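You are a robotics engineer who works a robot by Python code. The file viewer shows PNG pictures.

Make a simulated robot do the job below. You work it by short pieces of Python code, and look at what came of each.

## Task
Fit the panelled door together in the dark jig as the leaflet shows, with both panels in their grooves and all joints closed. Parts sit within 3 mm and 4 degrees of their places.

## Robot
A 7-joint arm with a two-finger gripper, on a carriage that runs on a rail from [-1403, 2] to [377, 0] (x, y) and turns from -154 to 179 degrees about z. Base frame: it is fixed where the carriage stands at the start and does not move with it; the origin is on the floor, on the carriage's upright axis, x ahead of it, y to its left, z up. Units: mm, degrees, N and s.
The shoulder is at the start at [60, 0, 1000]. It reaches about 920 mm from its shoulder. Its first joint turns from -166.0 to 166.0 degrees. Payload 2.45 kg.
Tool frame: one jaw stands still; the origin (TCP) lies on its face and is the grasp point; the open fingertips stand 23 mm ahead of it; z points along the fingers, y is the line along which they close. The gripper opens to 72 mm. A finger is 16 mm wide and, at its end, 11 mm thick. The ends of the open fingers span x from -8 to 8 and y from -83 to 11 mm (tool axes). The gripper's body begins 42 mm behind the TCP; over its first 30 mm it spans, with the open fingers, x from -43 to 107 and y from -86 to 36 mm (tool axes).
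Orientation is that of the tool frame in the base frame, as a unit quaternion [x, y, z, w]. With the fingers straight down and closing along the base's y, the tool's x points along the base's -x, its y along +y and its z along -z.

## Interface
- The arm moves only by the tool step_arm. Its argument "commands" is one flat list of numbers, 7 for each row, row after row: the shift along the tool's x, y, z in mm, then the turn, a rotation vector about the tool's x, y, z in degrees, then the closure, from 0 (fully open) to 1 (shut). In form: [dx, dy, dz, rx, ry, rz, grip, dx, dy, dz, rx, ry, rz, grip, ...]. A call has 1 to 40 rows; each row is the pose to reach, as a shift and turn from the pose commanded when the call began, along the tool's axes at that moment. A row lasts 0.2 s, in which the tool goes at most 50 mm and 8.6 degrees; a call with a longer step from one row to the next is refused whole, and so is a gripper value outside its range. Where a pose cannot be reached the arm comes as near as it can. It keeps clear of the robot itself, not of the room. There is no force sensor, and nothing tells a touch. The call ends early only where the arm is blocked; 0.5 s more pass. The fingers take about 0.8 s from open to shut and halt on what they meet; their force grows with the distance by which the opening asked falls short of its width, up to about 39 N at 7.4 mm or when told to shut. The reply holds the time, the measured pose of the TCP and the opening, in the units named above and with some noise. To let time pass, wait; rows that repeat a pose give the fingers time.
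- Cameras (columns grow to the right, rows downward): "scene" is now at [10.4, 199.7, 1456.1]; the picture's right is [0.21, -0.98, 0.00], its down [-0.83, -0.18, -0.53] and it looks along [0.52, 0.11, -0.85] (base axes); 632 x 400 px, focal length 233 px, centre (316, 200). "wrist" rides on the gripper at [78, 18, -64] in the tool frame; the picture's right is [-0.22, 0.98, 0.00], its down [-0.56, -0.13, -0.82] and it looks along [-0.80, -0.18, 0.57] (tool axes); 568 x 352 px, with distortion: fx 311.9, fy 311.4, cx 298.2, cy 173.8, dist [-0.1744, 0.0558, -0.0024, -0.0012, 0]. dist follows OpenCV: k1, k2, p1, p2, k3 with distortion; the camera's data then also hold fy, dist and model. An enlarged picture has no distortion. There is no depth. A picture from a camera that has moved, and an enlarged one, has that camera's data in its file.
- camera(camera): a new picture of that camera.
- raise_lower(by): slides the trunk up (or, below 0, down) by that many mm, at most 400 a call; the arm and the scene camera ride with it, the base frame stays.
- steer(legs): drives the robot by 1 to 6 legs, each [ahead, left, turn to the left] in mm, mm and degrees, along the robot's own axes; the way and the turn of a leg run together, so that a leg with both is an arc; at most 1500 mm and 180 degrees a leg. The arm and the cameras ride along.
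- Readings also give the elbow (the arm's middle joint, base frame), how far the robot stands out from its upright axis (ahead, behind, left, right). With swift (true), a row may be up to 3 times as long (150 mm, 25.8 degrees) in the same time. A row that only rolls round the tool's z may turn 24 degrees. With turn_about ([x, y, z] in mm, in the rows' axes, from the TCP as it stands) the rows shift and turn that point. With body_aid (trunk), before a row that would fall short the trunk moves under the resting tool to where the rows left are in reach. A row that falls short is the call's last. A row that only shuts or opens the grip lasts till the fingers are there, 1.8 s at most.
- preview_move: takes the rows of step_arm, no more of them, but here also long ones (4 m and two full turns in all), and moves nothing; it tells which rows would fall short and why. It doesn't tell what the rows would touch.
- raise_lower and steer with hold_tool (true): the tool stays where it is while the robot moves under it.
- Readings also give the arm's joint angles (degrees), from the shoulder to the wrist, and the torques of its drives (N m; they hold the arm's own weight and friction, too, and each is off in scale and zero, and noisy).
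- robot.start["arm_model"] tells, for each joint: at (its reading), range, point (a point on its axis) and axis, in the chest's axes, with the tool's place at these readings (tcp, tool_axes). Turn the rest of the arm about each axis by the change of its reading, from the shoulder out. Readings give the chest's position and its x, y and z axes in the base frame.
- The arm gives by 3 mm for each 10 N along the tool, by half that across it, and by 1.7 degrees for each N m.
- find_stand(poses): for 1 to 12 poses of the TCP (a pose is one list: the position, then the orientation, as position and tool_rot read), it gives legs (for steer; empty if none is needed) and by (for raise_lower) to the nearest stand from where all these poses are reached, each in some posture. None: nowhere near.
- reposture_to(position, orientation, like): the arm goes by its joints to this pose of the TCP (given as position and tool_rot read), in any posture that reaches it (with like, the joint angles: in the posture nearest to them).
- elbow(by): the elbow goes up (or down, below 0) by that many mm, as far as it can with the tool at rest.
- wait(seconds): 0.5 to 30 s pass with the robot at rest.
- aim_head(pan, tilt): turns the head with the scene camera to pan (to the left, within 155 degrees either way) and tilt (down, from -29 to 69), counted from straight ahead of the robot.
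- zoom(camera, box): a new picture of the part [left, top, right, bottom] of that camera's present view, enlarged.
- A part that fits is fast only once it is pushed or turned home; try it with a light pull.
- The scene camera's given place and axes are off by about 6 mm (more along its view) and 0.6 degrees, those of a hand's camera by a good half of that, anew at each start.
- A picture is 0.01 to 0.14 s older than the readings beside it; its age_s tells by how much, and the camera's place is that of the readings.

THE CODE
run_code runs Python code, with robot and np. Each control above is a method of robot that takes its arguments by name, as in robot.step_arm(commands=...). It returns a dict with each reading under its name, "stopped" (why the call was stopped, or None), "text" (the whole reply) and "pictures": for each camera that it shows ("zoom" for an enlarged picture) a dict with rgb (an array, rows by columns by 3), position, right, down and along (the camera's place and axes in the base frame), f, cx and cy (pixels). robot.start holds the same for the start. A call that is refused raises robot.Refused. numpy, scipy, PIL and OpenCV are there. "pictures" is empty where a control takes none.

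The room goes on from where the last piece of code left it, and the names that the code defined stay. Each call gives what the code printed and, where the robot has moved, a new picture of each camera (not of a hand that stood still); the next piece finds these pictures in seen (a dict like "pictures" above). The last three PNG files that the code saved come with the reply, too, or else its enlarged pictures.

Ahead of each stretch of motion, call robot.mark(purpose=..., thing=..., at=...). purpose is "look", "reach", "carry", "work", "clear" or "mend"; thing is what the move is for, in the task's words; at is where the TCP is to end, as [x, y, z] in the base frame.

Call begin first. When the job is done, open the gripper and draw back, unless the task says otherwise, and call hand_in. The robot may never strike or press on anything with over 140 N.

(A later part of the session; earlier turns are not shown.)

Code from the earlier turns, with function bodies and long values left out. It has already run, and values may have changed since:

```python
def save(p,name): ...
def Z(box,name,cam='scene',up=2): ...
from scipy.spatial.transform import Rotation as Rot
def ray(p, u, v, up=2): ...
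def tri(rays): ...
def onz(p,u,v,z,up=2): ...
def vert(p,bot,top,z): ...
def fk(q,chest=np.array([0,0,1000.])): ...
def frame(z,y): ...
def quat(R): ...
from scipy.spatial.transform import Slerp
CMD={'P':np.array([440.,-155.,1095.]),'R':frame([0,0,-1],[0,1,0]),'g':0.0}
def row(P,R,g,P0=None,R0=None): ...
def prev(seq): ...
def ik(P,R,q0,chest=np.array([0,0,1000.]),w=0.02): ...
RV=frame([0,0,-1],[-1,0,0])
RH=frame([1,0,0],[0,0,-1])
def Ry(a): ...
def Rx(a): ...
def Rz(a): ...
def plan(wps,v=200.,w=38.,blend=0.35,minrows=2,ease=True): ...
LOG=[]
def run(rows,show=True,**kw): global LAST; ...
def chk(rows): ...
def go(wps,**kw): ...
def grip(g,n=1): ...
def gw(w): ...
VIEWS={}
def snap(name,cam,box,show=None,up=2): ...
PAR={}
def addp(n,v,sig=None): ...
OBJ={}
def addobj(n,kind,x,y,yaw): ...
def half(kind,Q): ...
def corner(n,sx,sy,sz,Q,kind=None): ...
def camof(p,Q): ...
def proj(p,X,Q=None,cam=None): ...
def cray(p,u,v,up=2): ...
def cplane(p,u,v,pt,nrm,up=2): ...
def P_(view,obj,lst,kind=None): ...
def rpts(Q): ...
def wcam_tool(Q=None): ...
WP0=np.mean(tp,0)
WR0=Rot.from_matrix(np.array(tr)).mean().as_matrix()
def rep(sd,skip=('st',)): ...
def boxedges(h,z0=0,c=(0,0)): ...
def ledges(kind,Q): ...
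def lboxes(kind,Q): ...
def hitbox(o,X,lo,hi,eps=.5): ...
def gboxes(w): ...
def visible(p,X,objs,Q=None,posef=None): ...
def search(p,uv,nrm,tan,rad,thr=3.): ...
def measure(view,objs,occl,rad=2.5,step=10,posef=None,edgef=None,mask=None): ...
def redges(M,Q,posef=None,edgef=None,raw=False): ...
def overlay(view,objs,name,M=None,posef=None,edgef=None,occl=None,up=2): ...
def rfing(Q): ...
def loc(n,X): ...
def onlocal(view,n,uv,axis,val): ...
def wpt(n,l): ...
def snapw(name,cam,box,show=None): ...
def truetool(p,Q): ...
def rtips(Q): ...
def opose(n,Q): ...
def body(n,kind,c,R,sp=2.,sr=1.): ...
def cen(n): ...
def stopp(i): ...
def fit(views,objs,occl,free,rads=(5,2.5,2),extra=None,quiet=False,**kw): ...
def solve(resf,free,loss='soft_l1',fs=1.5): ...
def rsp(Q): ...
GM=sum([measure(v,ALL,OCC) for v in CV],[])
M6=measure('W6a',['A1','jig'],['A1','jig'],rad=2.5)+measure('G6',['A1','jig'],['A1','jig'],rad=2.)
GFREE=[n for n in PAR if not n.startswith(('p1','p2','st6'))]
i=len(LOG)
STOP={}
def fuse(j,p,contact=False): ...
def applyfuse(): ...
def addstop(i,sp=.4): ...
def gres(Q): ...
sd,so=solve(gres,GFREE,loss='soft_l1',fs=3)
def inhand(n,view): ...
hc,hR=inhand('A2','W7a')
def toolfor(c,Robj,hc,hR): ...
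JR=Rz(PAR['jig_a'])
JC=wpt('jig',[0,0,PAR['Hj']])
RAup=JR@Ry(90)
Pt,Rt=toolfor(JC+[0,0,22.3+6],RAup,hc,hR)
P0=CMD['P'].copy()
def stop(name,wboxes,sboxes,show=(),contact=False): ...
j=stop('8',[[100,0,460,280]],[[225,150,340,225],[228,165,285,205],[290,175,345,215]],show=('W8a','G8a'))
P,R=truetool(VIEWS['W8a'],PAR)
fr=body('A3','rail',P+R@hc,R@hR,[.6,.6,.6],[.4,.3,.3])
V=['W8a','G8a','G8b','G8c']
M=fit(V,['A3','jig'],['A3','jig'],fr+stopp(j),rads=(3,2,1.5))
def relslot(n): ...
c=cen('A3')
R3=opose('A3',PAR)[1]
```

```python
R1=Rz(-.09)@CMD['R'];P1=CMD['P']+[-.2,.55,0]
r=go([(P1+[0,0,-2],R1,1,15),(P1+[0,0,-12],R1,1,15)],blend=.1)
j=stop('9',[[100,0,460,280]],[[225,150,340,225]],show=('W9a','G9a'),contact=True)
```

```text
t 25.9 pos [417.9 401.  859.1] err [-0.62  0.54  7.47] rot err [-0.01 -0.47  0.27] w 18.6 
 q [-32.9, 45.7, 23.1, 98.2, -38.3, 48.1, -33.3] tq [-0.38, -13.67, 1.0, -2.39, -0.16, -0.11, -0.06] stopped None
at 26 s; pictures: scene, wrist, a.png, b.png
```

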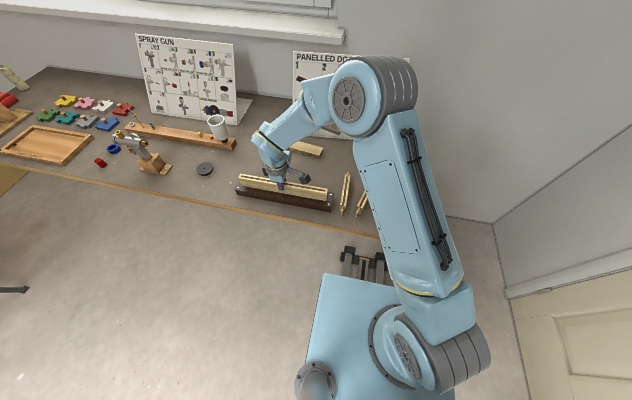

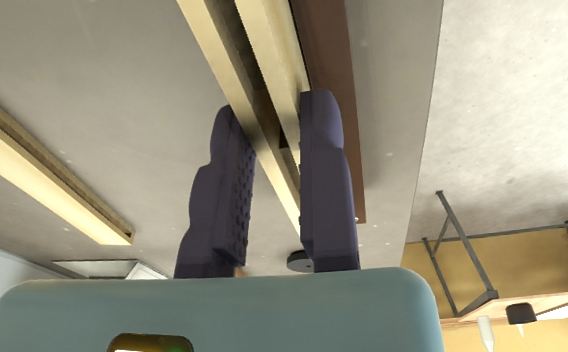

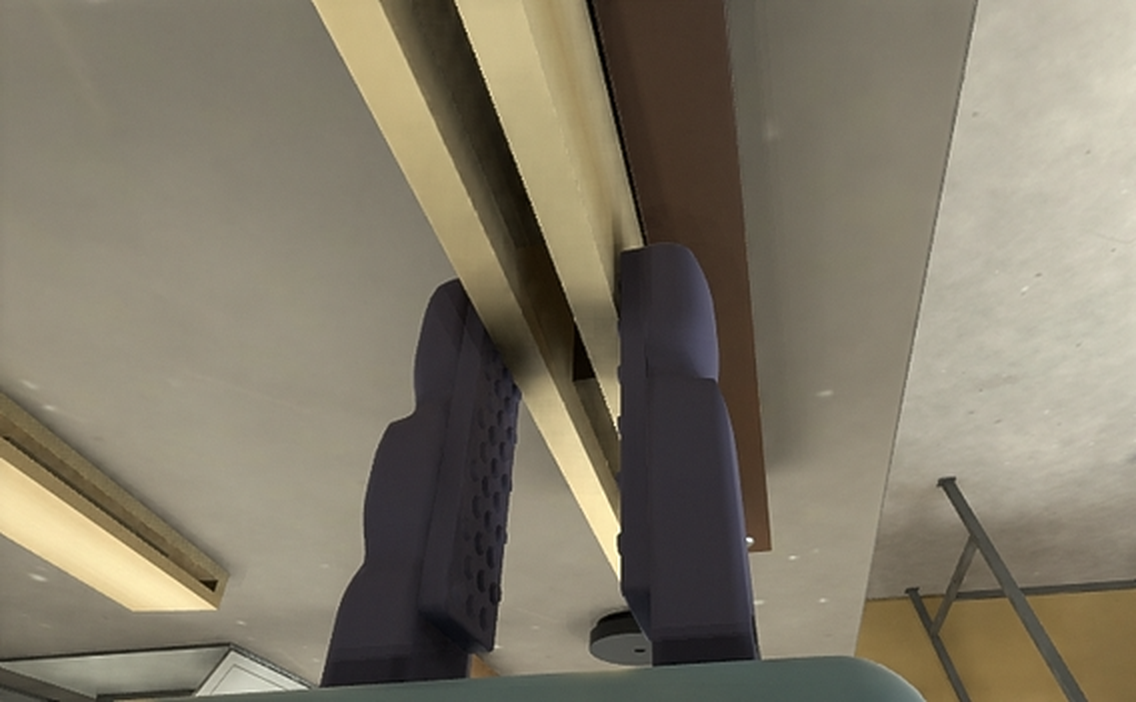

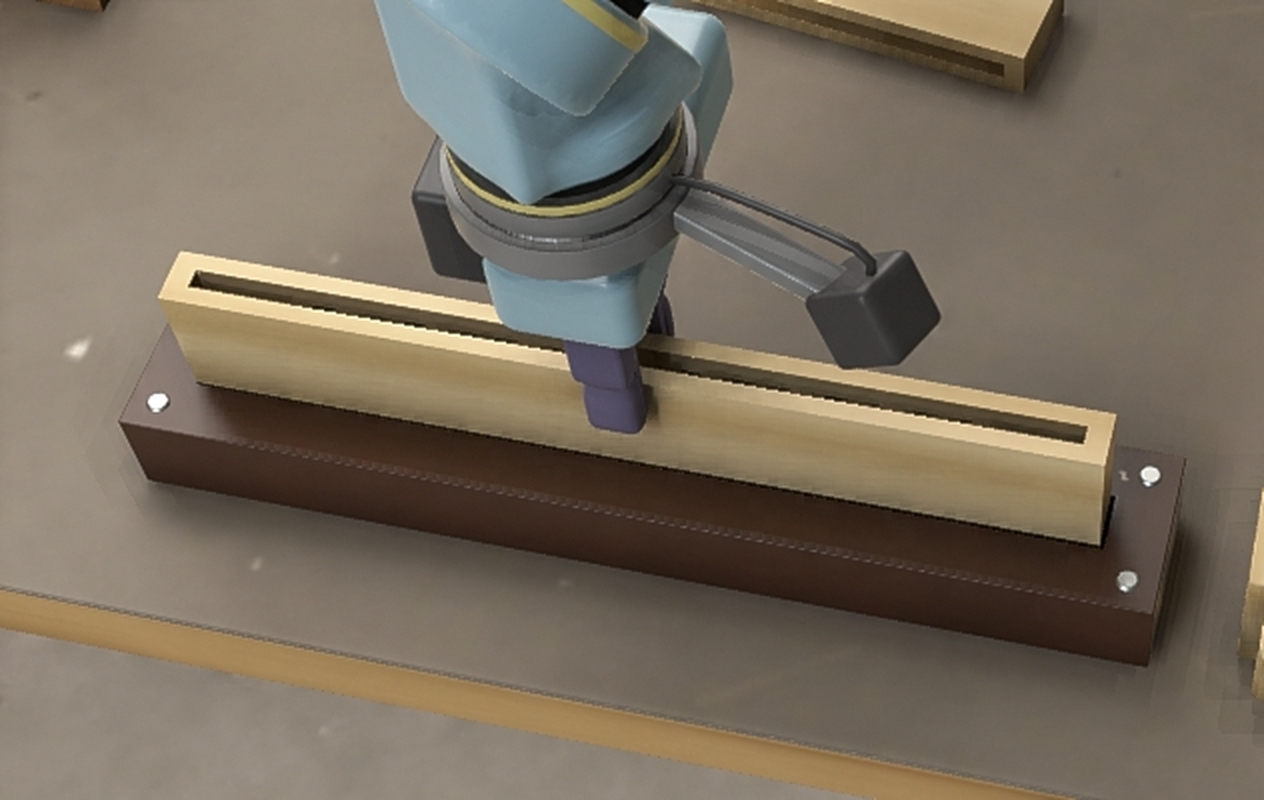

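```python
snapw('W9b','wrist',[265,0,345,95],'a.png');snapw('G9b','scene',[230,172,262,200],'b.png');snapw('G9c','scene',[310,184,342,214],'c.png')
applyfuse()
P,R=truetool(VIEWS['W9a'],PAR)
fr=body('A4','rail',P+R@hc,R@hR,[1,1,1],[.4,.3,.3])
V=['W9a','W9b','G9a','G9b','G9c']
M=fit(V,['A4','jig'],['A4','jig'],fr+stopp(j),rads=(3,2,1.5))
c=cen('A4');R3=opose('A4',PAR)[1]
for sy in(1,-1): print('bottom centre of end',sy,JR.T@(c+R3@[22.3,sy*149.5,0]-JC))
print('rot',np.degrees(Rot.from_matrix(R3@RAup.T).as_rotvec()))
for m,d in zip(M,redges(M,PAR,raw=True)): print(m['view'],m['obj'],m['e'],len(d),'%.2f'%np.median(d),end=' | ')
```

```text
A4_x 427.02(0.04), A4_y 400.73(0.02), A4_z 826.78(0.07), A4_rx -0.14(0.03), A4_ry -0.15(0.05), A4_rz -0.12(0.02), st12_tx 0.25(0.06), st12_ty 0.05(0.60), st12_tz -0.38(0.13), st12_rx -0.06(0.09), st12_ry 0.10(0.06), st12_rz -0.21(0.04) | n 724 med 0.40
bottom centre of end 1 [ -0.34 150.26   0.7 ]
bottom centre of end -1 [  -0.02 -148.74    1.14]
rot [-0.08 -0.7   0.06]
W9a A4 4 11 -0.02 | W9a A4 6 9 -0.18 | W9a A4 8 16 -0.12 | W9a jig 1 2 -0.59 | W9a jig 8 24 -0.49 | W9a jig 12 9 1.26 | W9b A4 4 14 0.04 | W9b A4 6 18 0.11 | W9b jig 8 23 0.02 | G9a A4 0 3 -0.09 | G9a A4 1 3 -0.23 | G9a A4 2 2 -1.10 | G9a A4 4 17 -0.12 | G9a A4 5 4 -0.06 | G9a A4 6 38 -0.14 | G9a A4 7 4 0.08 | G9a A4 8 13 0.27 | G9a A4 9 3 -0.01 | G9a jig 0 3 0.28 | G9a jig 1 3 0.26 | G9a jig 2 3 0.10 | G9a jig 4 43 -0.41 | G9a jig 5 8 -0.06 | G9a jig 8 43 -0.93 | G9a jig 9 8 -0.85 | G9a jig 10 3 0.15 | G9a jig 11 6 -0.23 | G9a jig 12 38 0.96 | G9a jig 13 3 -0.04 | G9b A4 1 5 0.15 | G9b A4 4 19 -0.18 | G9b A4 6 24 -0.04 | G9b A4 7 11 0.10 | G9b A4 8 13 0.40 | G9b jig 1 8 0.55 | G9b jig 4 24 -1.31 | G9b jig 8 23 -1.01 | G9b jig 11 11 -0.06 | G9b jig 12 21 -1.06 | G9c A4 0 5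 0.00 | G9c A4 2 4 -0.06 | G9c A4 4 12 -0.24 | G9c A4 5 8 -0.12 | G9c A4 6 20 -0.23 | G9c A4 8 12 0.50 | G9c A4 9 8 -0.09 | G9c jig 0 6 1.07 | G9c jig 2 5 -0.69 | G9c jig 4 25 -1.16 | G9c jig 5 15 0.85 | G9c jig 8 24 -1.21 | G9c jig 9 15 -1.37 | G9c jig 10 6 0.47 | G9c jig 12 21 -0.73 | G9c jig 13 5 0.30 |
at 26 s; pictures: a.png, b.png, c.png
```

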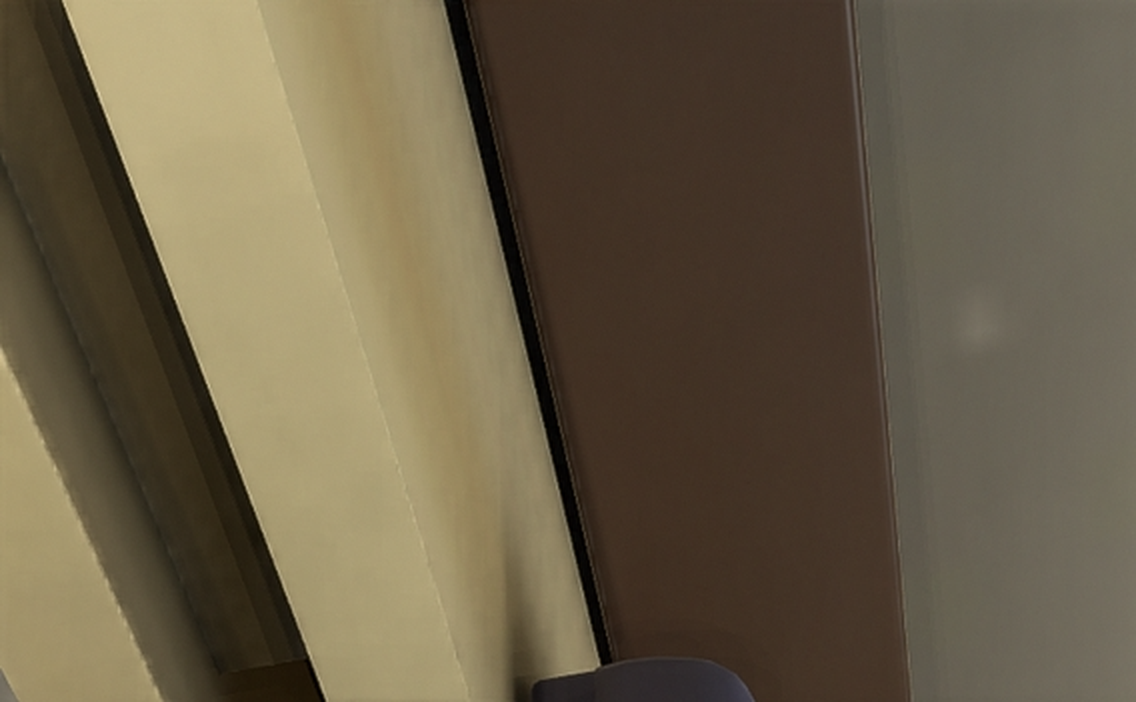

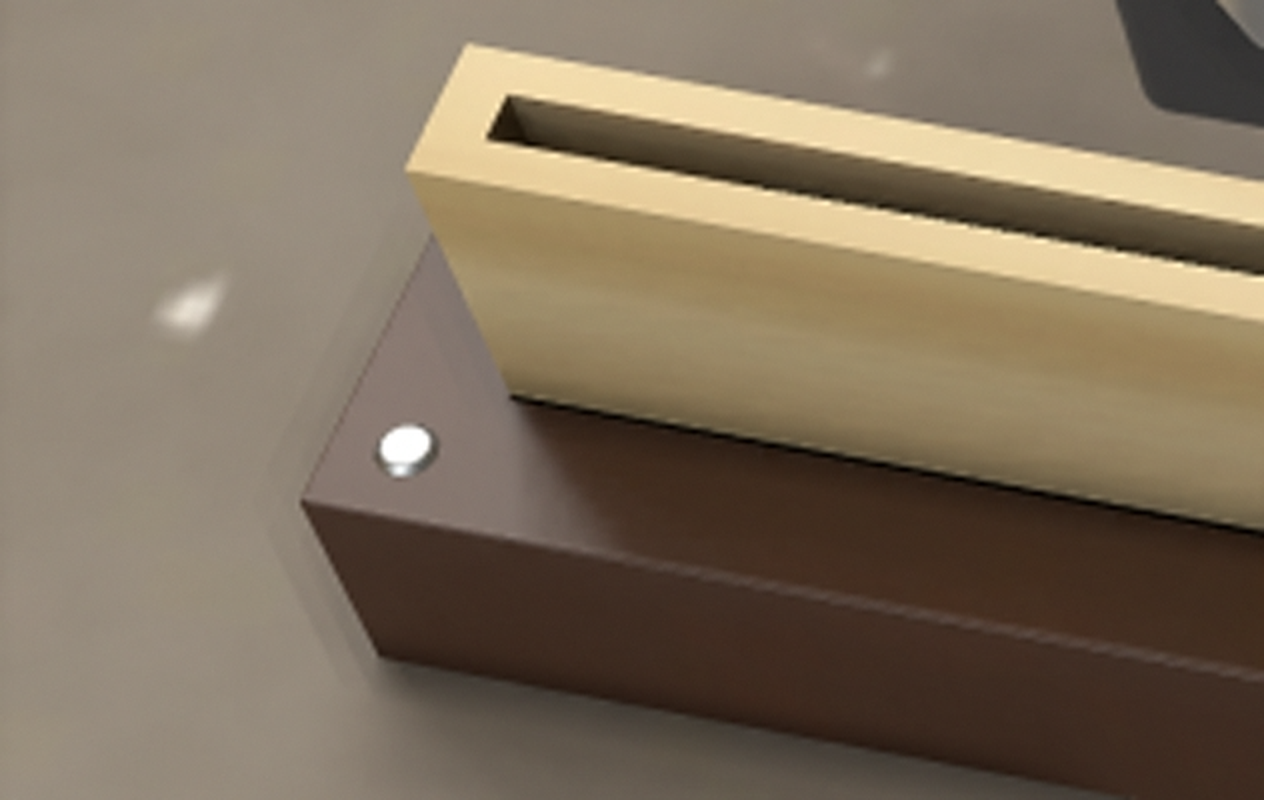

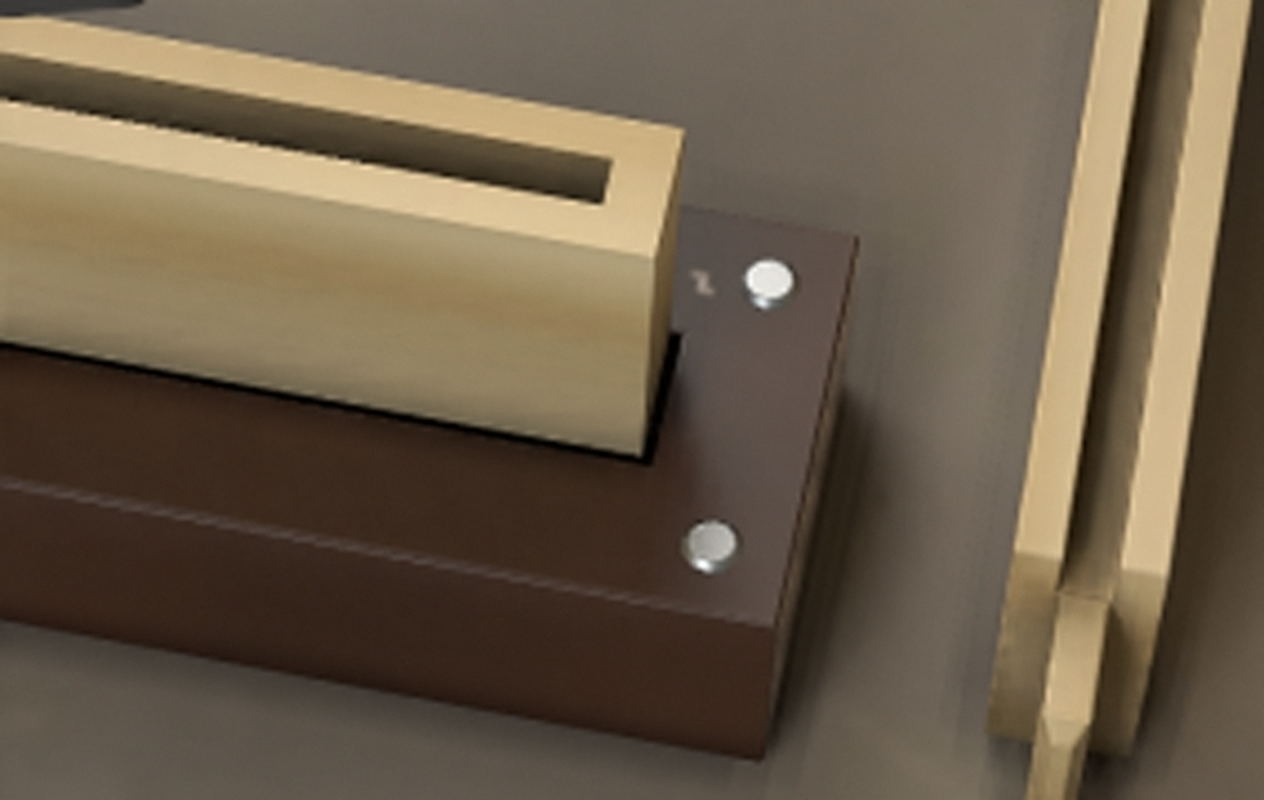

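```python
zj=JC[2]
def J(X): return JR.T@(X-JC)
print(VIEWS['W9b']['f'],VIEWS['G9b']['f'])
print('W9b rail',[J(cplane('W9b',*q,JC,[0,0,1])) for q in [(444,0),(599,665)]],'slot',[J(cplane('W9b',*q,JC,[0,0,1])) for q in [(467,0),(612,660)]],'outer',[J(cplane('W9b',*q,JC,[0,0,1])) for q in [(857,0),(910,695)]])
print('G9b',[J(cplane('G9b',*q,JC,[0,0,1])) for q in [(511,394),(510,400),(1260,526),(1260,535),(301,500)]])
print('G9c',[J(cplane('G9c',*q,JC,[0,0,1])) for q in [(643,456),(650,465),(670,334),(682,334),(0,341),(0,349),(771,627),(860,237)]])
print('W8a rail',[J(cplane('W8a',*q,JC+[0,0,5],[0,0,1])) for q in [(586,0),(643,245)]],'slot',[J(cplane('W8a',*q,JC,[0,0,1])) for q in [(599,0),(651,243)]],'outer',[J(cplane('W8a',*q,JC,[0,0,1])) for q in [(724,0),(770,538)]])
overlay('W9b',['A4','jig'],'a.png')
```

```text
1050.3 3327.6
W9b rail [array([ -9.45, -24.54,   0.  ]), array([-9.34, 19.77,  0.  ])] slot [array([-10.62, -24.29,   0.  ]), array([-10.29,  19.53,   0.  ])] outer [array([-30.41, -20.01,   0.  ]), array([-30.07,  26.86,   0.  ])]
G9b [array([ -9.37, 150.7 ,   0.  ]), array([-10.25, 150.47,   0.  ]), array([-8.71, 55.26,  0.  ]), array([-9.96, 54.84,  0.  ]), array([-29.61, 169.42,   0.  ])]
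G9c [array([  -8.82, -149.1 ,    0.  ]), array([  -9.94, -150.21,    0.  ]), array([   9.89, -149.  ,    0.  ]), array([  10.21, -150.48,    0.  ]), array([ -9.17, -66.33,   0.  ]), array([-10.34, -66.62,   0.  ]), array([ -29.94, -169.16,    0.  ]), array([  29.69, -169.99,    0.  ])]
W8a rail [array([ -8.97, -29.56,   5.  ]), array([-8.9 , 17.98,  5.  ])] slot [array([-10.31, -27.09,   0.  ]), array([-10.  ,  21.91,   0.  ])] outer [array([-29.6, -22.9,   0. ]), array([-29.49, 166.9 ,   0.  ])]
at 26 s; pictures: a.png
```

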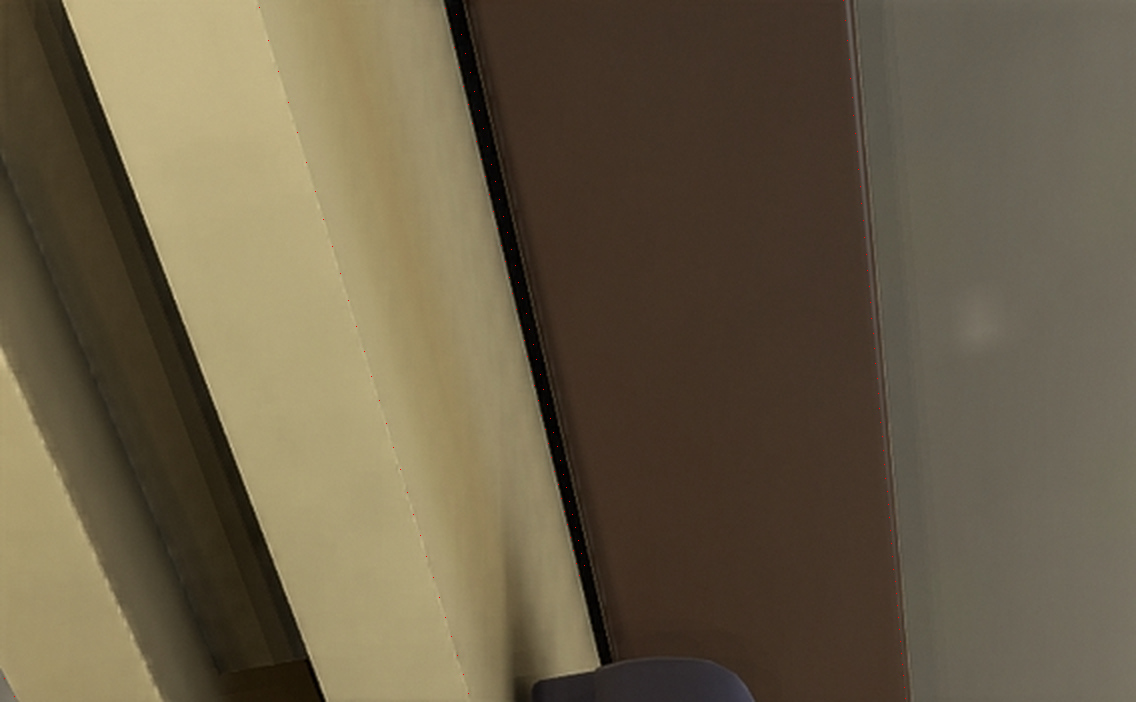

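```python
robot.mark(purpose='mend',thing='bottom rail',at=[418,400,852])
P0=CMD['P'].copy();R1=CMD['R']
def at(dx,dy,z): return np.array([P0[0]+dx,P0[1]+dy,z])
rows=[(at(-.2,-.1,856),R1,1),(at(-.5,-.3,858),R1,1),(at(-.9,-.6,858),R1,1),(at(-1.2,-.7,857.6),R1,1),(at(-1.1,-.6,856),R1,1),(at(-.7,-.4,853.5),R1,1),(at(-.6,-.35,852),R1,1)]
r=run(rows)
```

```text
t 27.6 pos [419.  399.9 852.2] err [ 1.08 -0.21  0.2 ] rot err [-0.01 -0.15  0.11] w 18.6 
 q [-32.8, 46.2, 23.0, 98.6, -38.2, 47.3, -33.0] tq [-0.71, -22.02, 2.87, -5.55, -0.06, 0.09, -0.14] stopped None
at 28 s; pictures: scene, wrist
```

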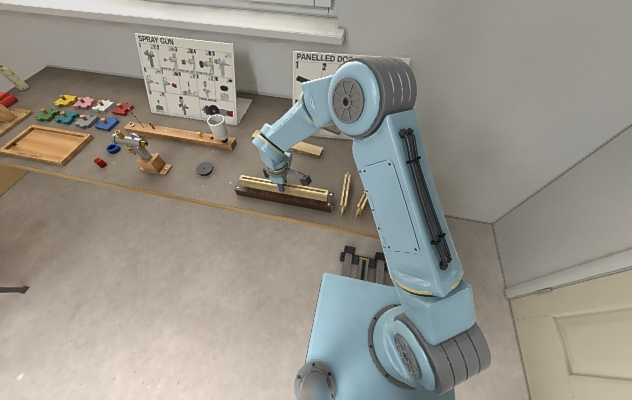

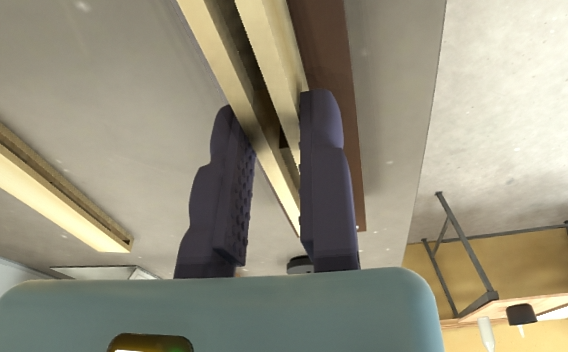

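```python
robot.mark(purpose='work',thing='bottom rail',at=[418,400,836])
r=go([(at(-.6,-.35,838),R1,1,30),(at(-.6,-.35,830),R1,1,15)],blend=.1)
j=stop('10',[[100,0,460,280]],[[225,150,340,225]],show=('G10a',),contact=True)
```

```text
t 28.9 pos [418.2 399.4 836.4] err [ 0.28 -0.71  6.4 ] rot err [ 0.07 -0.23  0.11] w 18.6 
 q [-33.4, 47.8, 22.2, 98.5, -38.5, 45.5, -31.8] tq [-0.69, -14.69, 1.3, -3.27, -0.24, -0.14, -0.06] stopped None
at 29 s; pictures: scene, wrist, a.png
```

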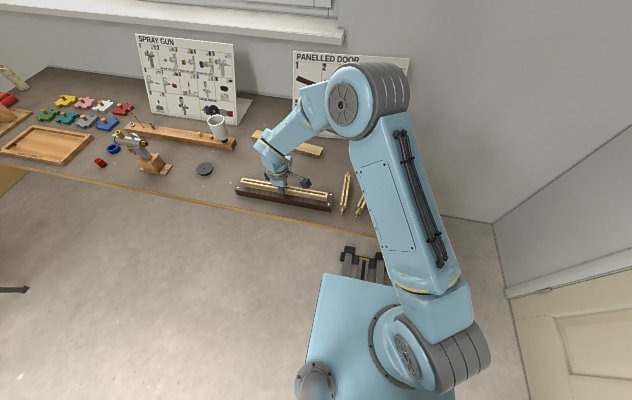

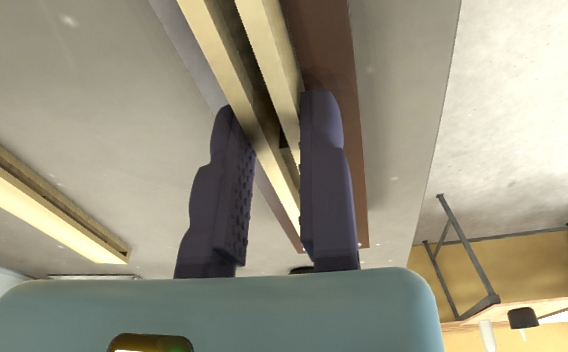

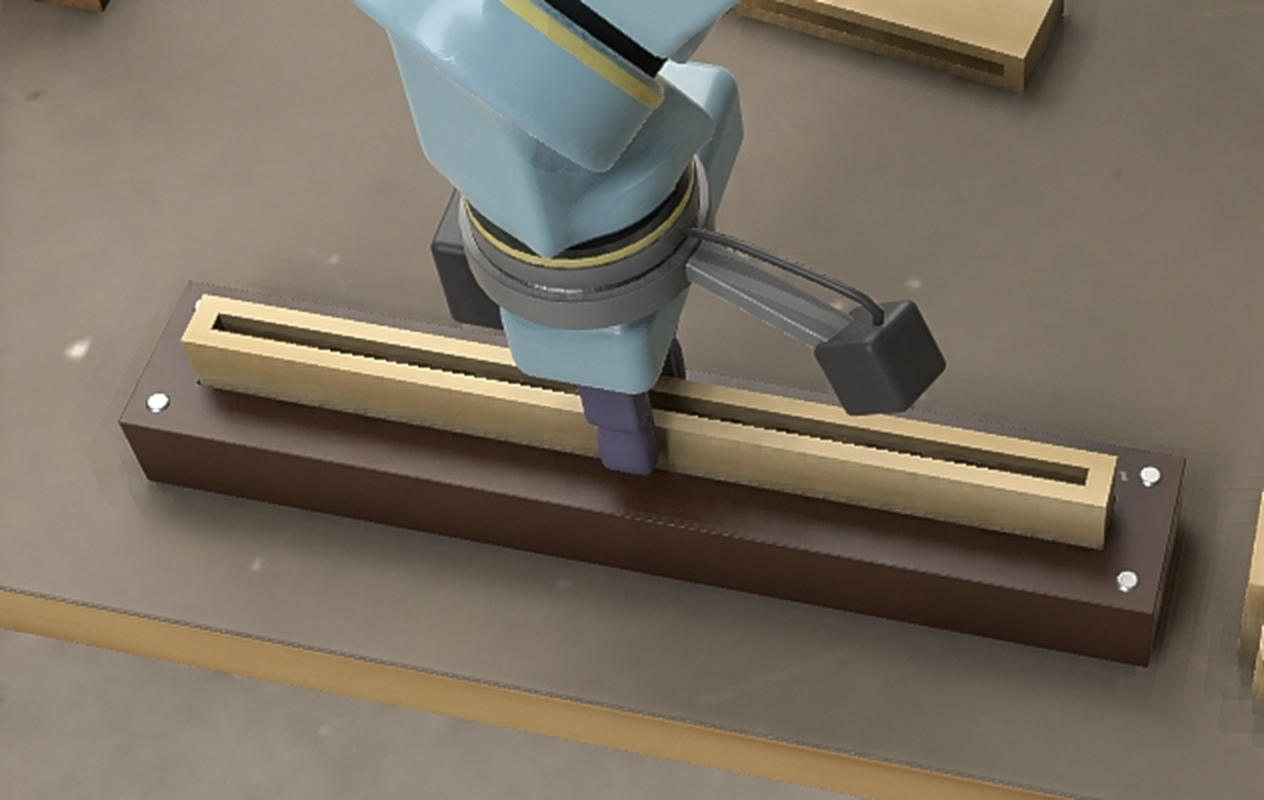

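```python
robot.mark(purpose='clear',thing='bottom rail',at=[416,400,940])
r=run([(at(-.6,-.35,836),R1,1),(at(-.6,-.35,836),R1,gw(28)),(at(-2.2,-.35,837),R1,gw(28)),(at(-2.8,-.35,842),R1,gw(28))])
c0=np.array(r['chest position']);print(r['trunk travel left (down, up)'],c0)
r=robot.raise_lower(by=95);LAST=r;print(r['text'])
CMD['P']=CMD['P']+[0,0,r['chest position'][2]-c0[2]];print(CMD['P'])
LOG.append(dict(cmd=dict(CMD),r={k:v for k,v in r.items() if k!='pictures'}))
j=stop('11',[[130,0,480,280]],[[228,170,335,238],[325,180,400,245]],show=('W11a','G11a','G11b'))
```

```text
t 30.2 pos [417.2 399.7 843.2] err [ 1.48 -0.41  1.2 ] rot err [0.07 0.09 0.11] w 28.4 
 q [-33.1, 47.1, 22.7, 98.7, -38.2, 46.4, -32.4] tq [0.25, -21.15, 3.05, -5.23, 0.0, 0.3, -0.17] stopped None
[-483.0, 107.0] [   0.3   -1.2 1002.1]
t: 31.9
position: [416.3, 398.7, 936.7]
tool_rot: [-0.707, 0.707, 0.0, -0.003]
width: 28.4
joint angles: [-33.3, 46.9, 22.4, 98.7, -37.7, 46.4, -32.8]
joint torques: [0.33, -22.33, 3.24, -5.6, 0.01, 0.28, -0.12]
elbow: [319.6, 188.6, 1344.6]
trunk travel left (down, up): [-578.0, 12.0]
robot x, y, heading: [-0.1, 2.7, -0.0]
stands out: [588.0, 1613.0, 463.0, 218.0]
chest position: [0.1, 0.5, 1094.3]
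chest axes: [[1.0, 0.0, 0.0], [0.0, 1.0, 0.0], [0.0, 0.0, 1.0]]
head pan, tilt: [12.1, 58.0]
[415.72 400.11 934.2 ]
at 32 s; pictures: scene, wrist, a.png, b.png, c.png
```

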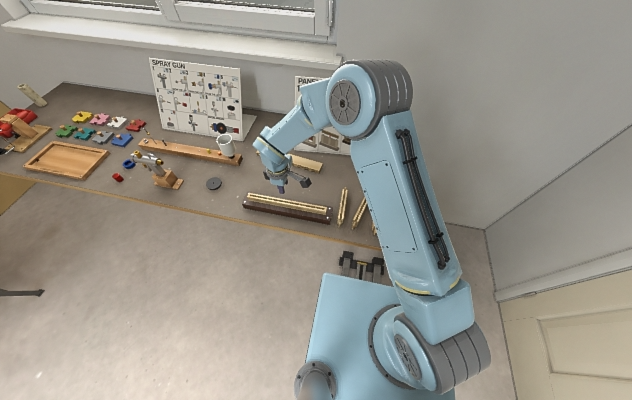

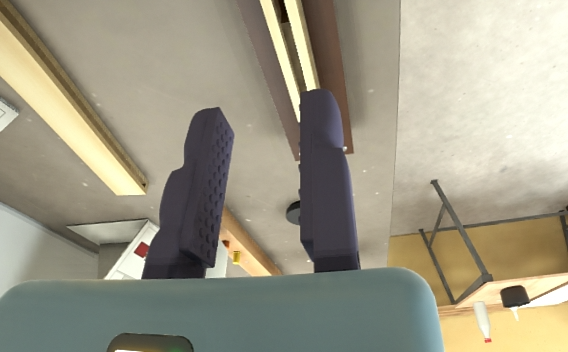

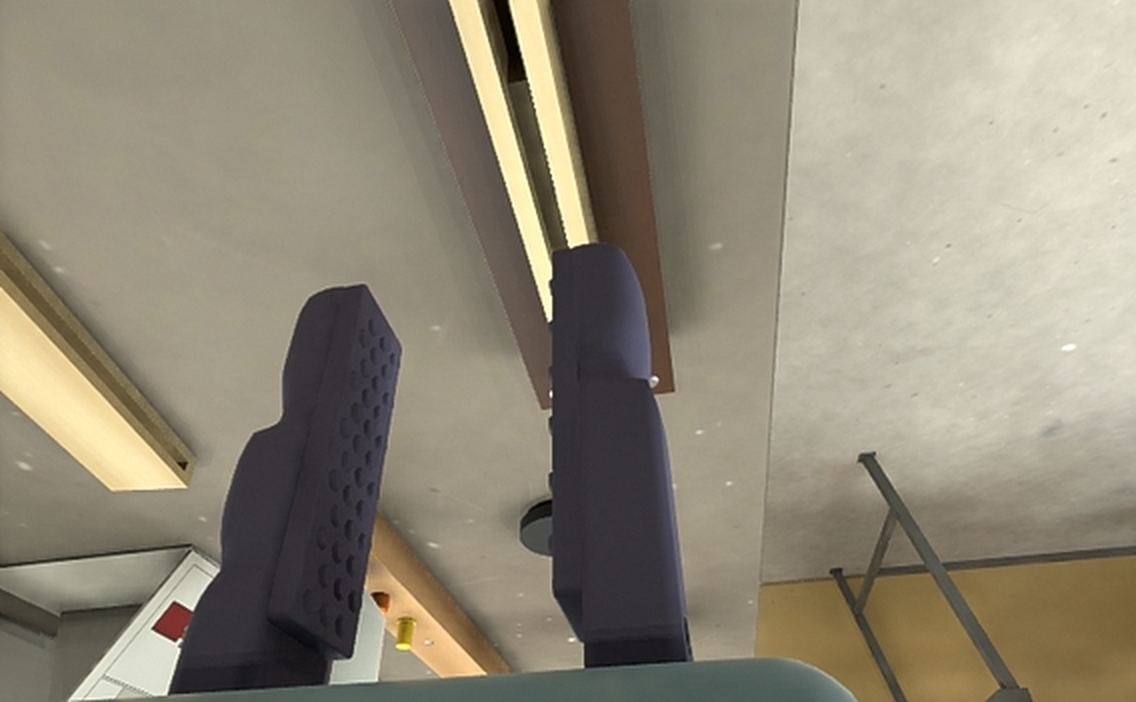

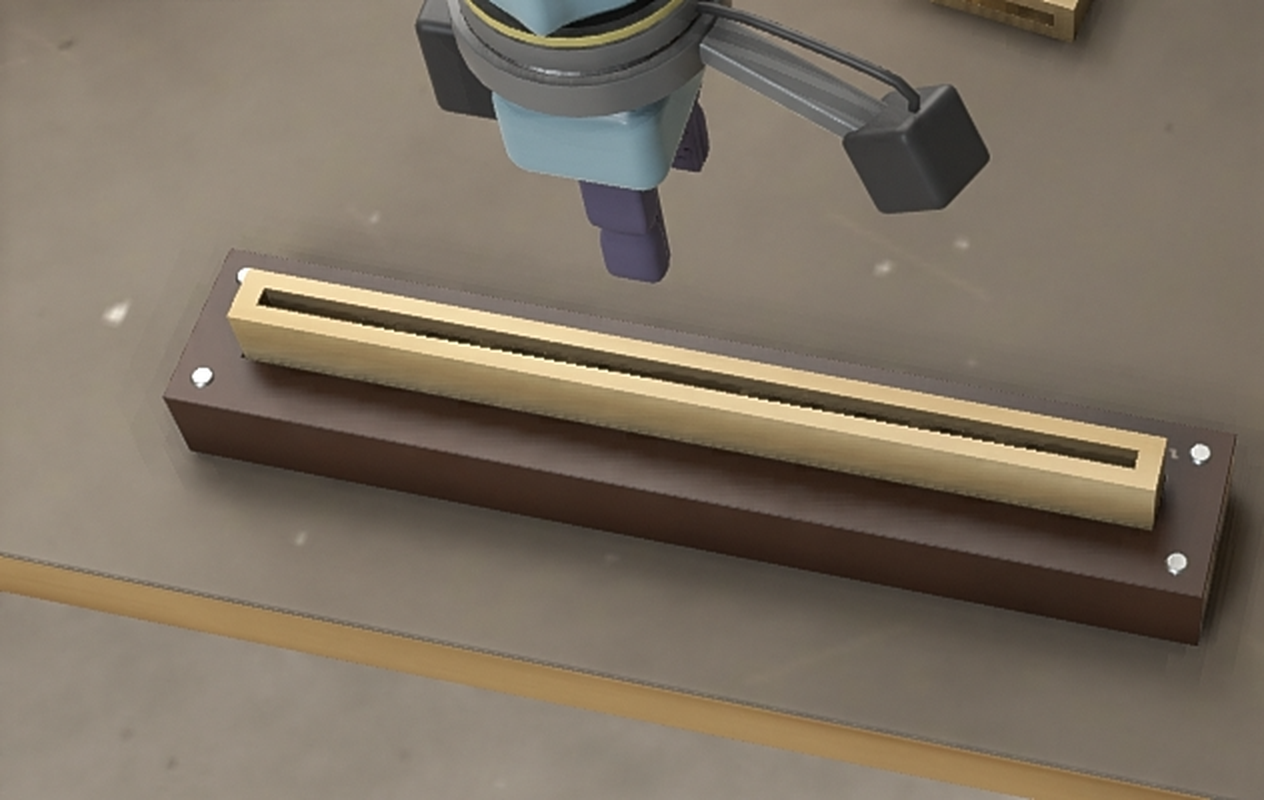

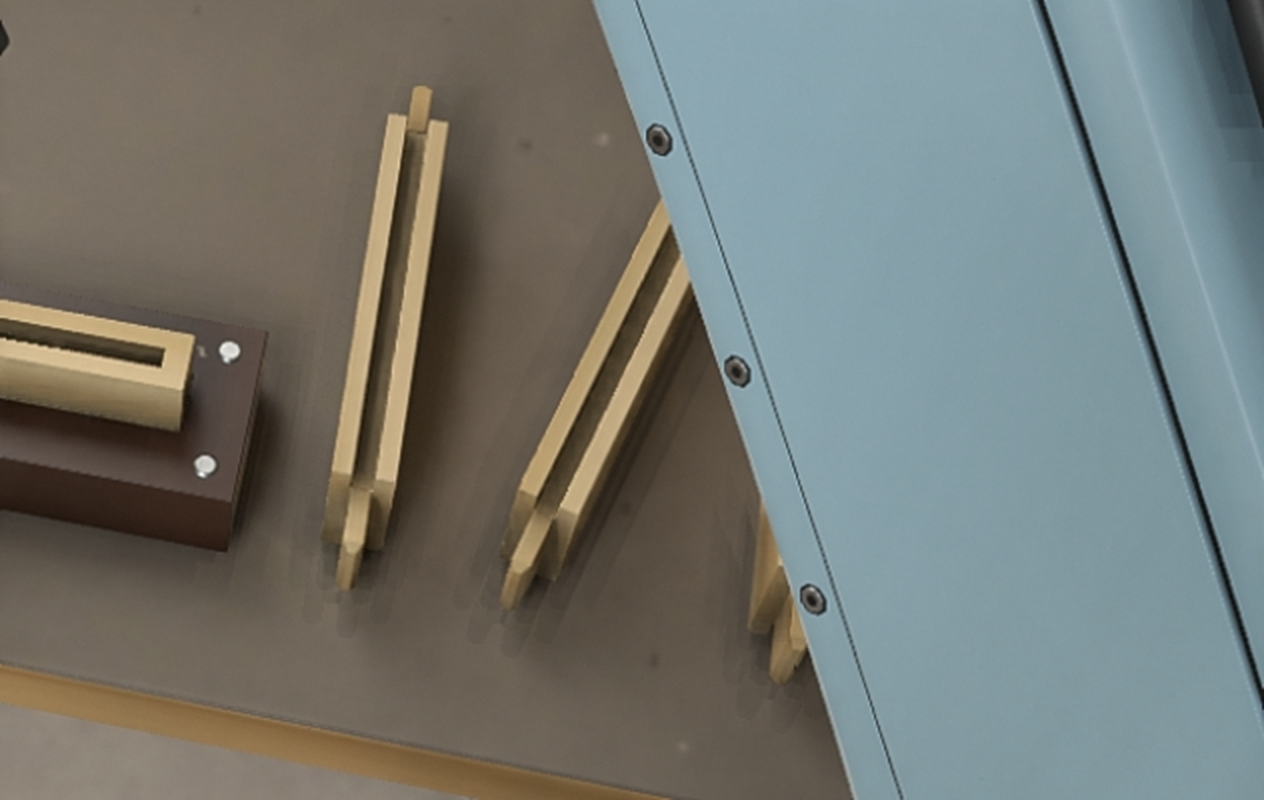

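```python
CMD['P'][2]=937.0
for n in ['W11a','G11a','G11b']: VIEWS[n]['cmd']=dict(CMD)
p=VIEWS['W11a'];p.update(p.pop('given'));fuse(j,p);applyfuse()
_camof0=camof
def camof(p,Q):
    pos,Rc=_camof0(p,Q);k='sc%d_'%p['stop']
    if p['cam']=='scene' and k+'x' in Q: pos=pos+np.array([Q[k+a] for a in 'xyz'])
    return pos,Rc
def scp(j,s=(.4,.4,1.2)):
    for a,sg in zip('xyz',s): addp('sc%d_%s'%(j,a),0,sg)
    return ['sc%d_%s'%(j,a) for a in 'xyz']
print(VIEWS['G11a']['position'])
_ledges0=ledges
def ledges(kind,Q):
    E=_ledges0(kind,Q)
    if kind=='rail':
        x=-Q['RW']/2;z0=Q['T']/2-Q['GW']/2;z1=z0+Q['GW'];y=Q['RGL']/2
        E=np.r_[E,[((x,-y,z0),(x,y,z0)),((x,-y,z1),(x,y,z1)),((x,-y,z0),(x,-y,z1)),((x,y,z0),(x,y,z1))]]
    return E
PAR['RGL']=284.;PAR['GW']=7.
fr=body('A5','rail',JC+[0,0,0.1],RAup,[1,1,.5],[.1,.6,.3])
M=fit(['G11a','G11b','W11a'],['A5','jig','s1'],['A5','jig','s1'],fr+stopp(j)+scp(j)+['GW','RGL'],rads=(3,2,1.5))
overlay('G11a',['A5','jig'],'a.png',M)
c=cen('A5');R5=opose('A5',PAR)[1];GT=c-R5[:,0]*22.4;print('groove top centre',GT,J(GT),np.degrees(Rot.from_matrix(R5@RAup.T).as_rotvec()))
print('mortise',[J(cplane('W11a',*q,GT-[0,0,7.5],[0,0,1])) for q in [(508,84),(527,80)]])
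def pickpose(n,ang,camup,along=18,h=27,gap=0.):
    o,R=opose(n,PAR);a=np.radians(ang);z=R@[np.sin(a),0,-np.cos(a)];sg=-1 if camup else 1
    return o+R@[-PAR['SL']/2+along,sg*(9.3+gap),h],frame(z,R@[0,sg,0])
def stileR(gdir): # groove side towards +-y, near end up
    x=np.array([0,0,-1.]);z=JR@[0,gdir,0];return np.column_stack([x,np.cross(z,x),z])
def seq_for(n,ang,camup,yoff,gdir):
    Pp,Rp=pickpose(n,ang,camup);o,R=opose(n,PAR);hc=Rp.T@(o+R@[0,0,22]-Pp);hR=Rp.T@R
    Pt,Rt=toolfor(GT+JR@[0,yoff,65],stileR(gdir),hc,hR)
    return [(Pp+[-20,0,50],Rp),(Pp,Rp),(Pp+[0,0,100],Rp),(Pt+[0,0,40],Rt),(Pt,Rt),(Pt+[0,0,70],Rt)]
q=np.array(r['joint angles']);ch=np.array([0,0,1095.])
def simik(seq,q,P0,R0,ch):
    out=[];tot=0
    for P,R in seq:
        sl=Slerp([0,1],Rot.from_matrix([R0,R]));em=0
        for t in np.linspace(0,1,9)[1:]:
            q2,e=ik(P0+(P-P0)*t,sl(t).as_matrix(),q,ch);tot+=abs(q2-q).max();q=q2;em=max(em,e)
        out.append((q.round(),round(em,1)));P0,R0=P,R
    return out,tot
for nm,sq in dict(L_up=seq_for('s1',45,True,127.5,-1),L_dn=seq_for('s1',42,False,127.5,-1),R_dn=seq_for('s1',42,False,-127.5,1),R_up=seq_for('s1',45,True,-127.5,1)).items():
    o,t=simik(sq,q,CMD['P'],CMD['R'],ch);print(nm,prev(sq)['text'],round(t),o[1],o[4])
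```

```text
[  10.3  199.7 1550.9]
A5_x 428.15(0.20), A5_y 399.75(0.08), A5_z 804.23(0.23), A5_rx 0.05(0.08), A5_ry -0.70(0.41), A5_rz 0.05(0.05), st16_tx -0.19(0.20), st16_ty 0.00(0.40), st16_tz 0.20(0.30), st16_rx 0.01(0.10), st16_ry -0.09(0.08), st16_rz -0.17(0.05), sc16_x 0.10(0.11), sc16_y 0.17(0.03), sc16_z 0.01(0.19), GW 6.69(0.09), RGL 279.00(10.00) | n 625 med 0.16
groove top centre [427.87 399.73 826.63] [ 0.4  -0.21 23.07] [ 0.05 -0.7   0.05]
mortise [array([ 3.33, 15.07, 15.57]), array([-1.68, 15.12, 15.57])]
L_up every row is in reach 287 (array([ -33.,   63.,    7.,  136., -164.,   73.,  -16.]), np.float64(19.5)) (array([  -8.,   76.,   70.,  100., -108.,   30.,   21.]), np.float64(0.0))
L_dn every row is in reach 268 (array([-57.,  64., -19., 135.,  35., -56.,  50.]), np.float64(0.0)) (array([-23.,  57.,  35.,  98.,  94.,  10.,  29.]), np.float64(0.0))
R_dn every row is in reach 273 (array([-57.,  64., -19., 135.,  35., -56.,  50.]), np.float64(0.0)) (array([-63.,  54., -21.,  96., -39.,  81., -58.]), np.float64(0.0))
R_up every row is in reach 358 (array([ -33.,   63.,    7.,  136., -164.,   73.,  -16.]), np.float64(19.5)) (array([ -23.,   54.,   38.,  118.,  -90.,   82., -172.]), np.float64(149.4))
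at 32 s; pictures: scene, wrist, a.png
```

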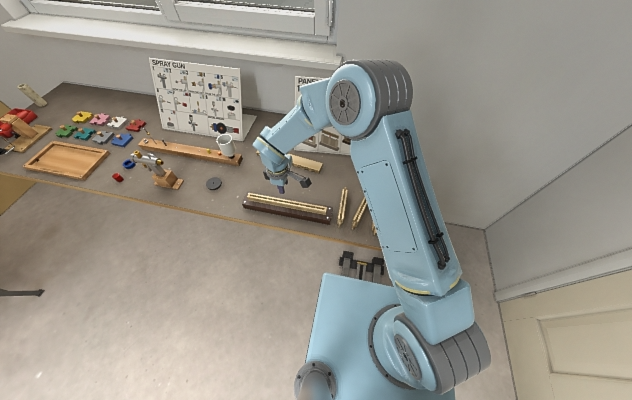

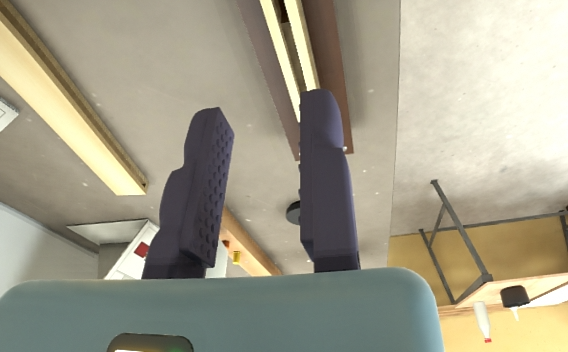

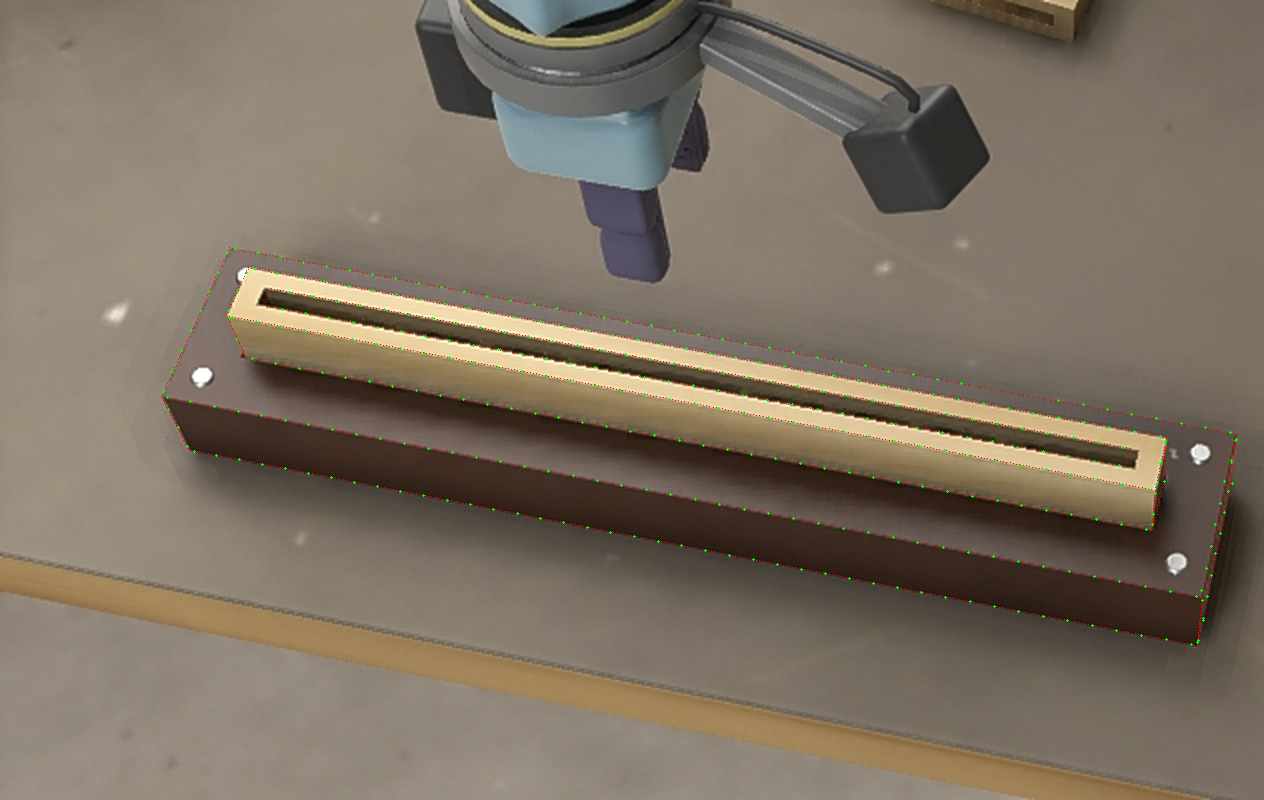

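```python
GT=np.array([427.6,399.75,826.3])
Pp,Rp=pickpose('s1',45,True,gap=1.5)
robot.mark(purpose='reach',thing='left outer upright',at=list(map(float,Pp)))
r=go([(Pp+[-8,10,75],Rp,gw(25)),(Pp+[-5,0,48],Rp,gw(25),80)],w=36)
j=stop('12',[[130,0,480,280]],[[315,180,400,245]],show=('W12a','G12a'))
```

```text
t 36.4 pos [419.2 191.1 861.2] err [-1.58  7.61 15.92] rot err [ 0.55  0.49 -1.38] w 25.5 
 q [-22.7, 54.3, 18.9, 142.3, -163.8, 77.4, -25.4] tq [-0.46, -17.76, 1.88, 0.49, -0.21, 0.86, 0.05] stopped None
at 36 s; pictures: scene, wrist, a.png, b.png
```

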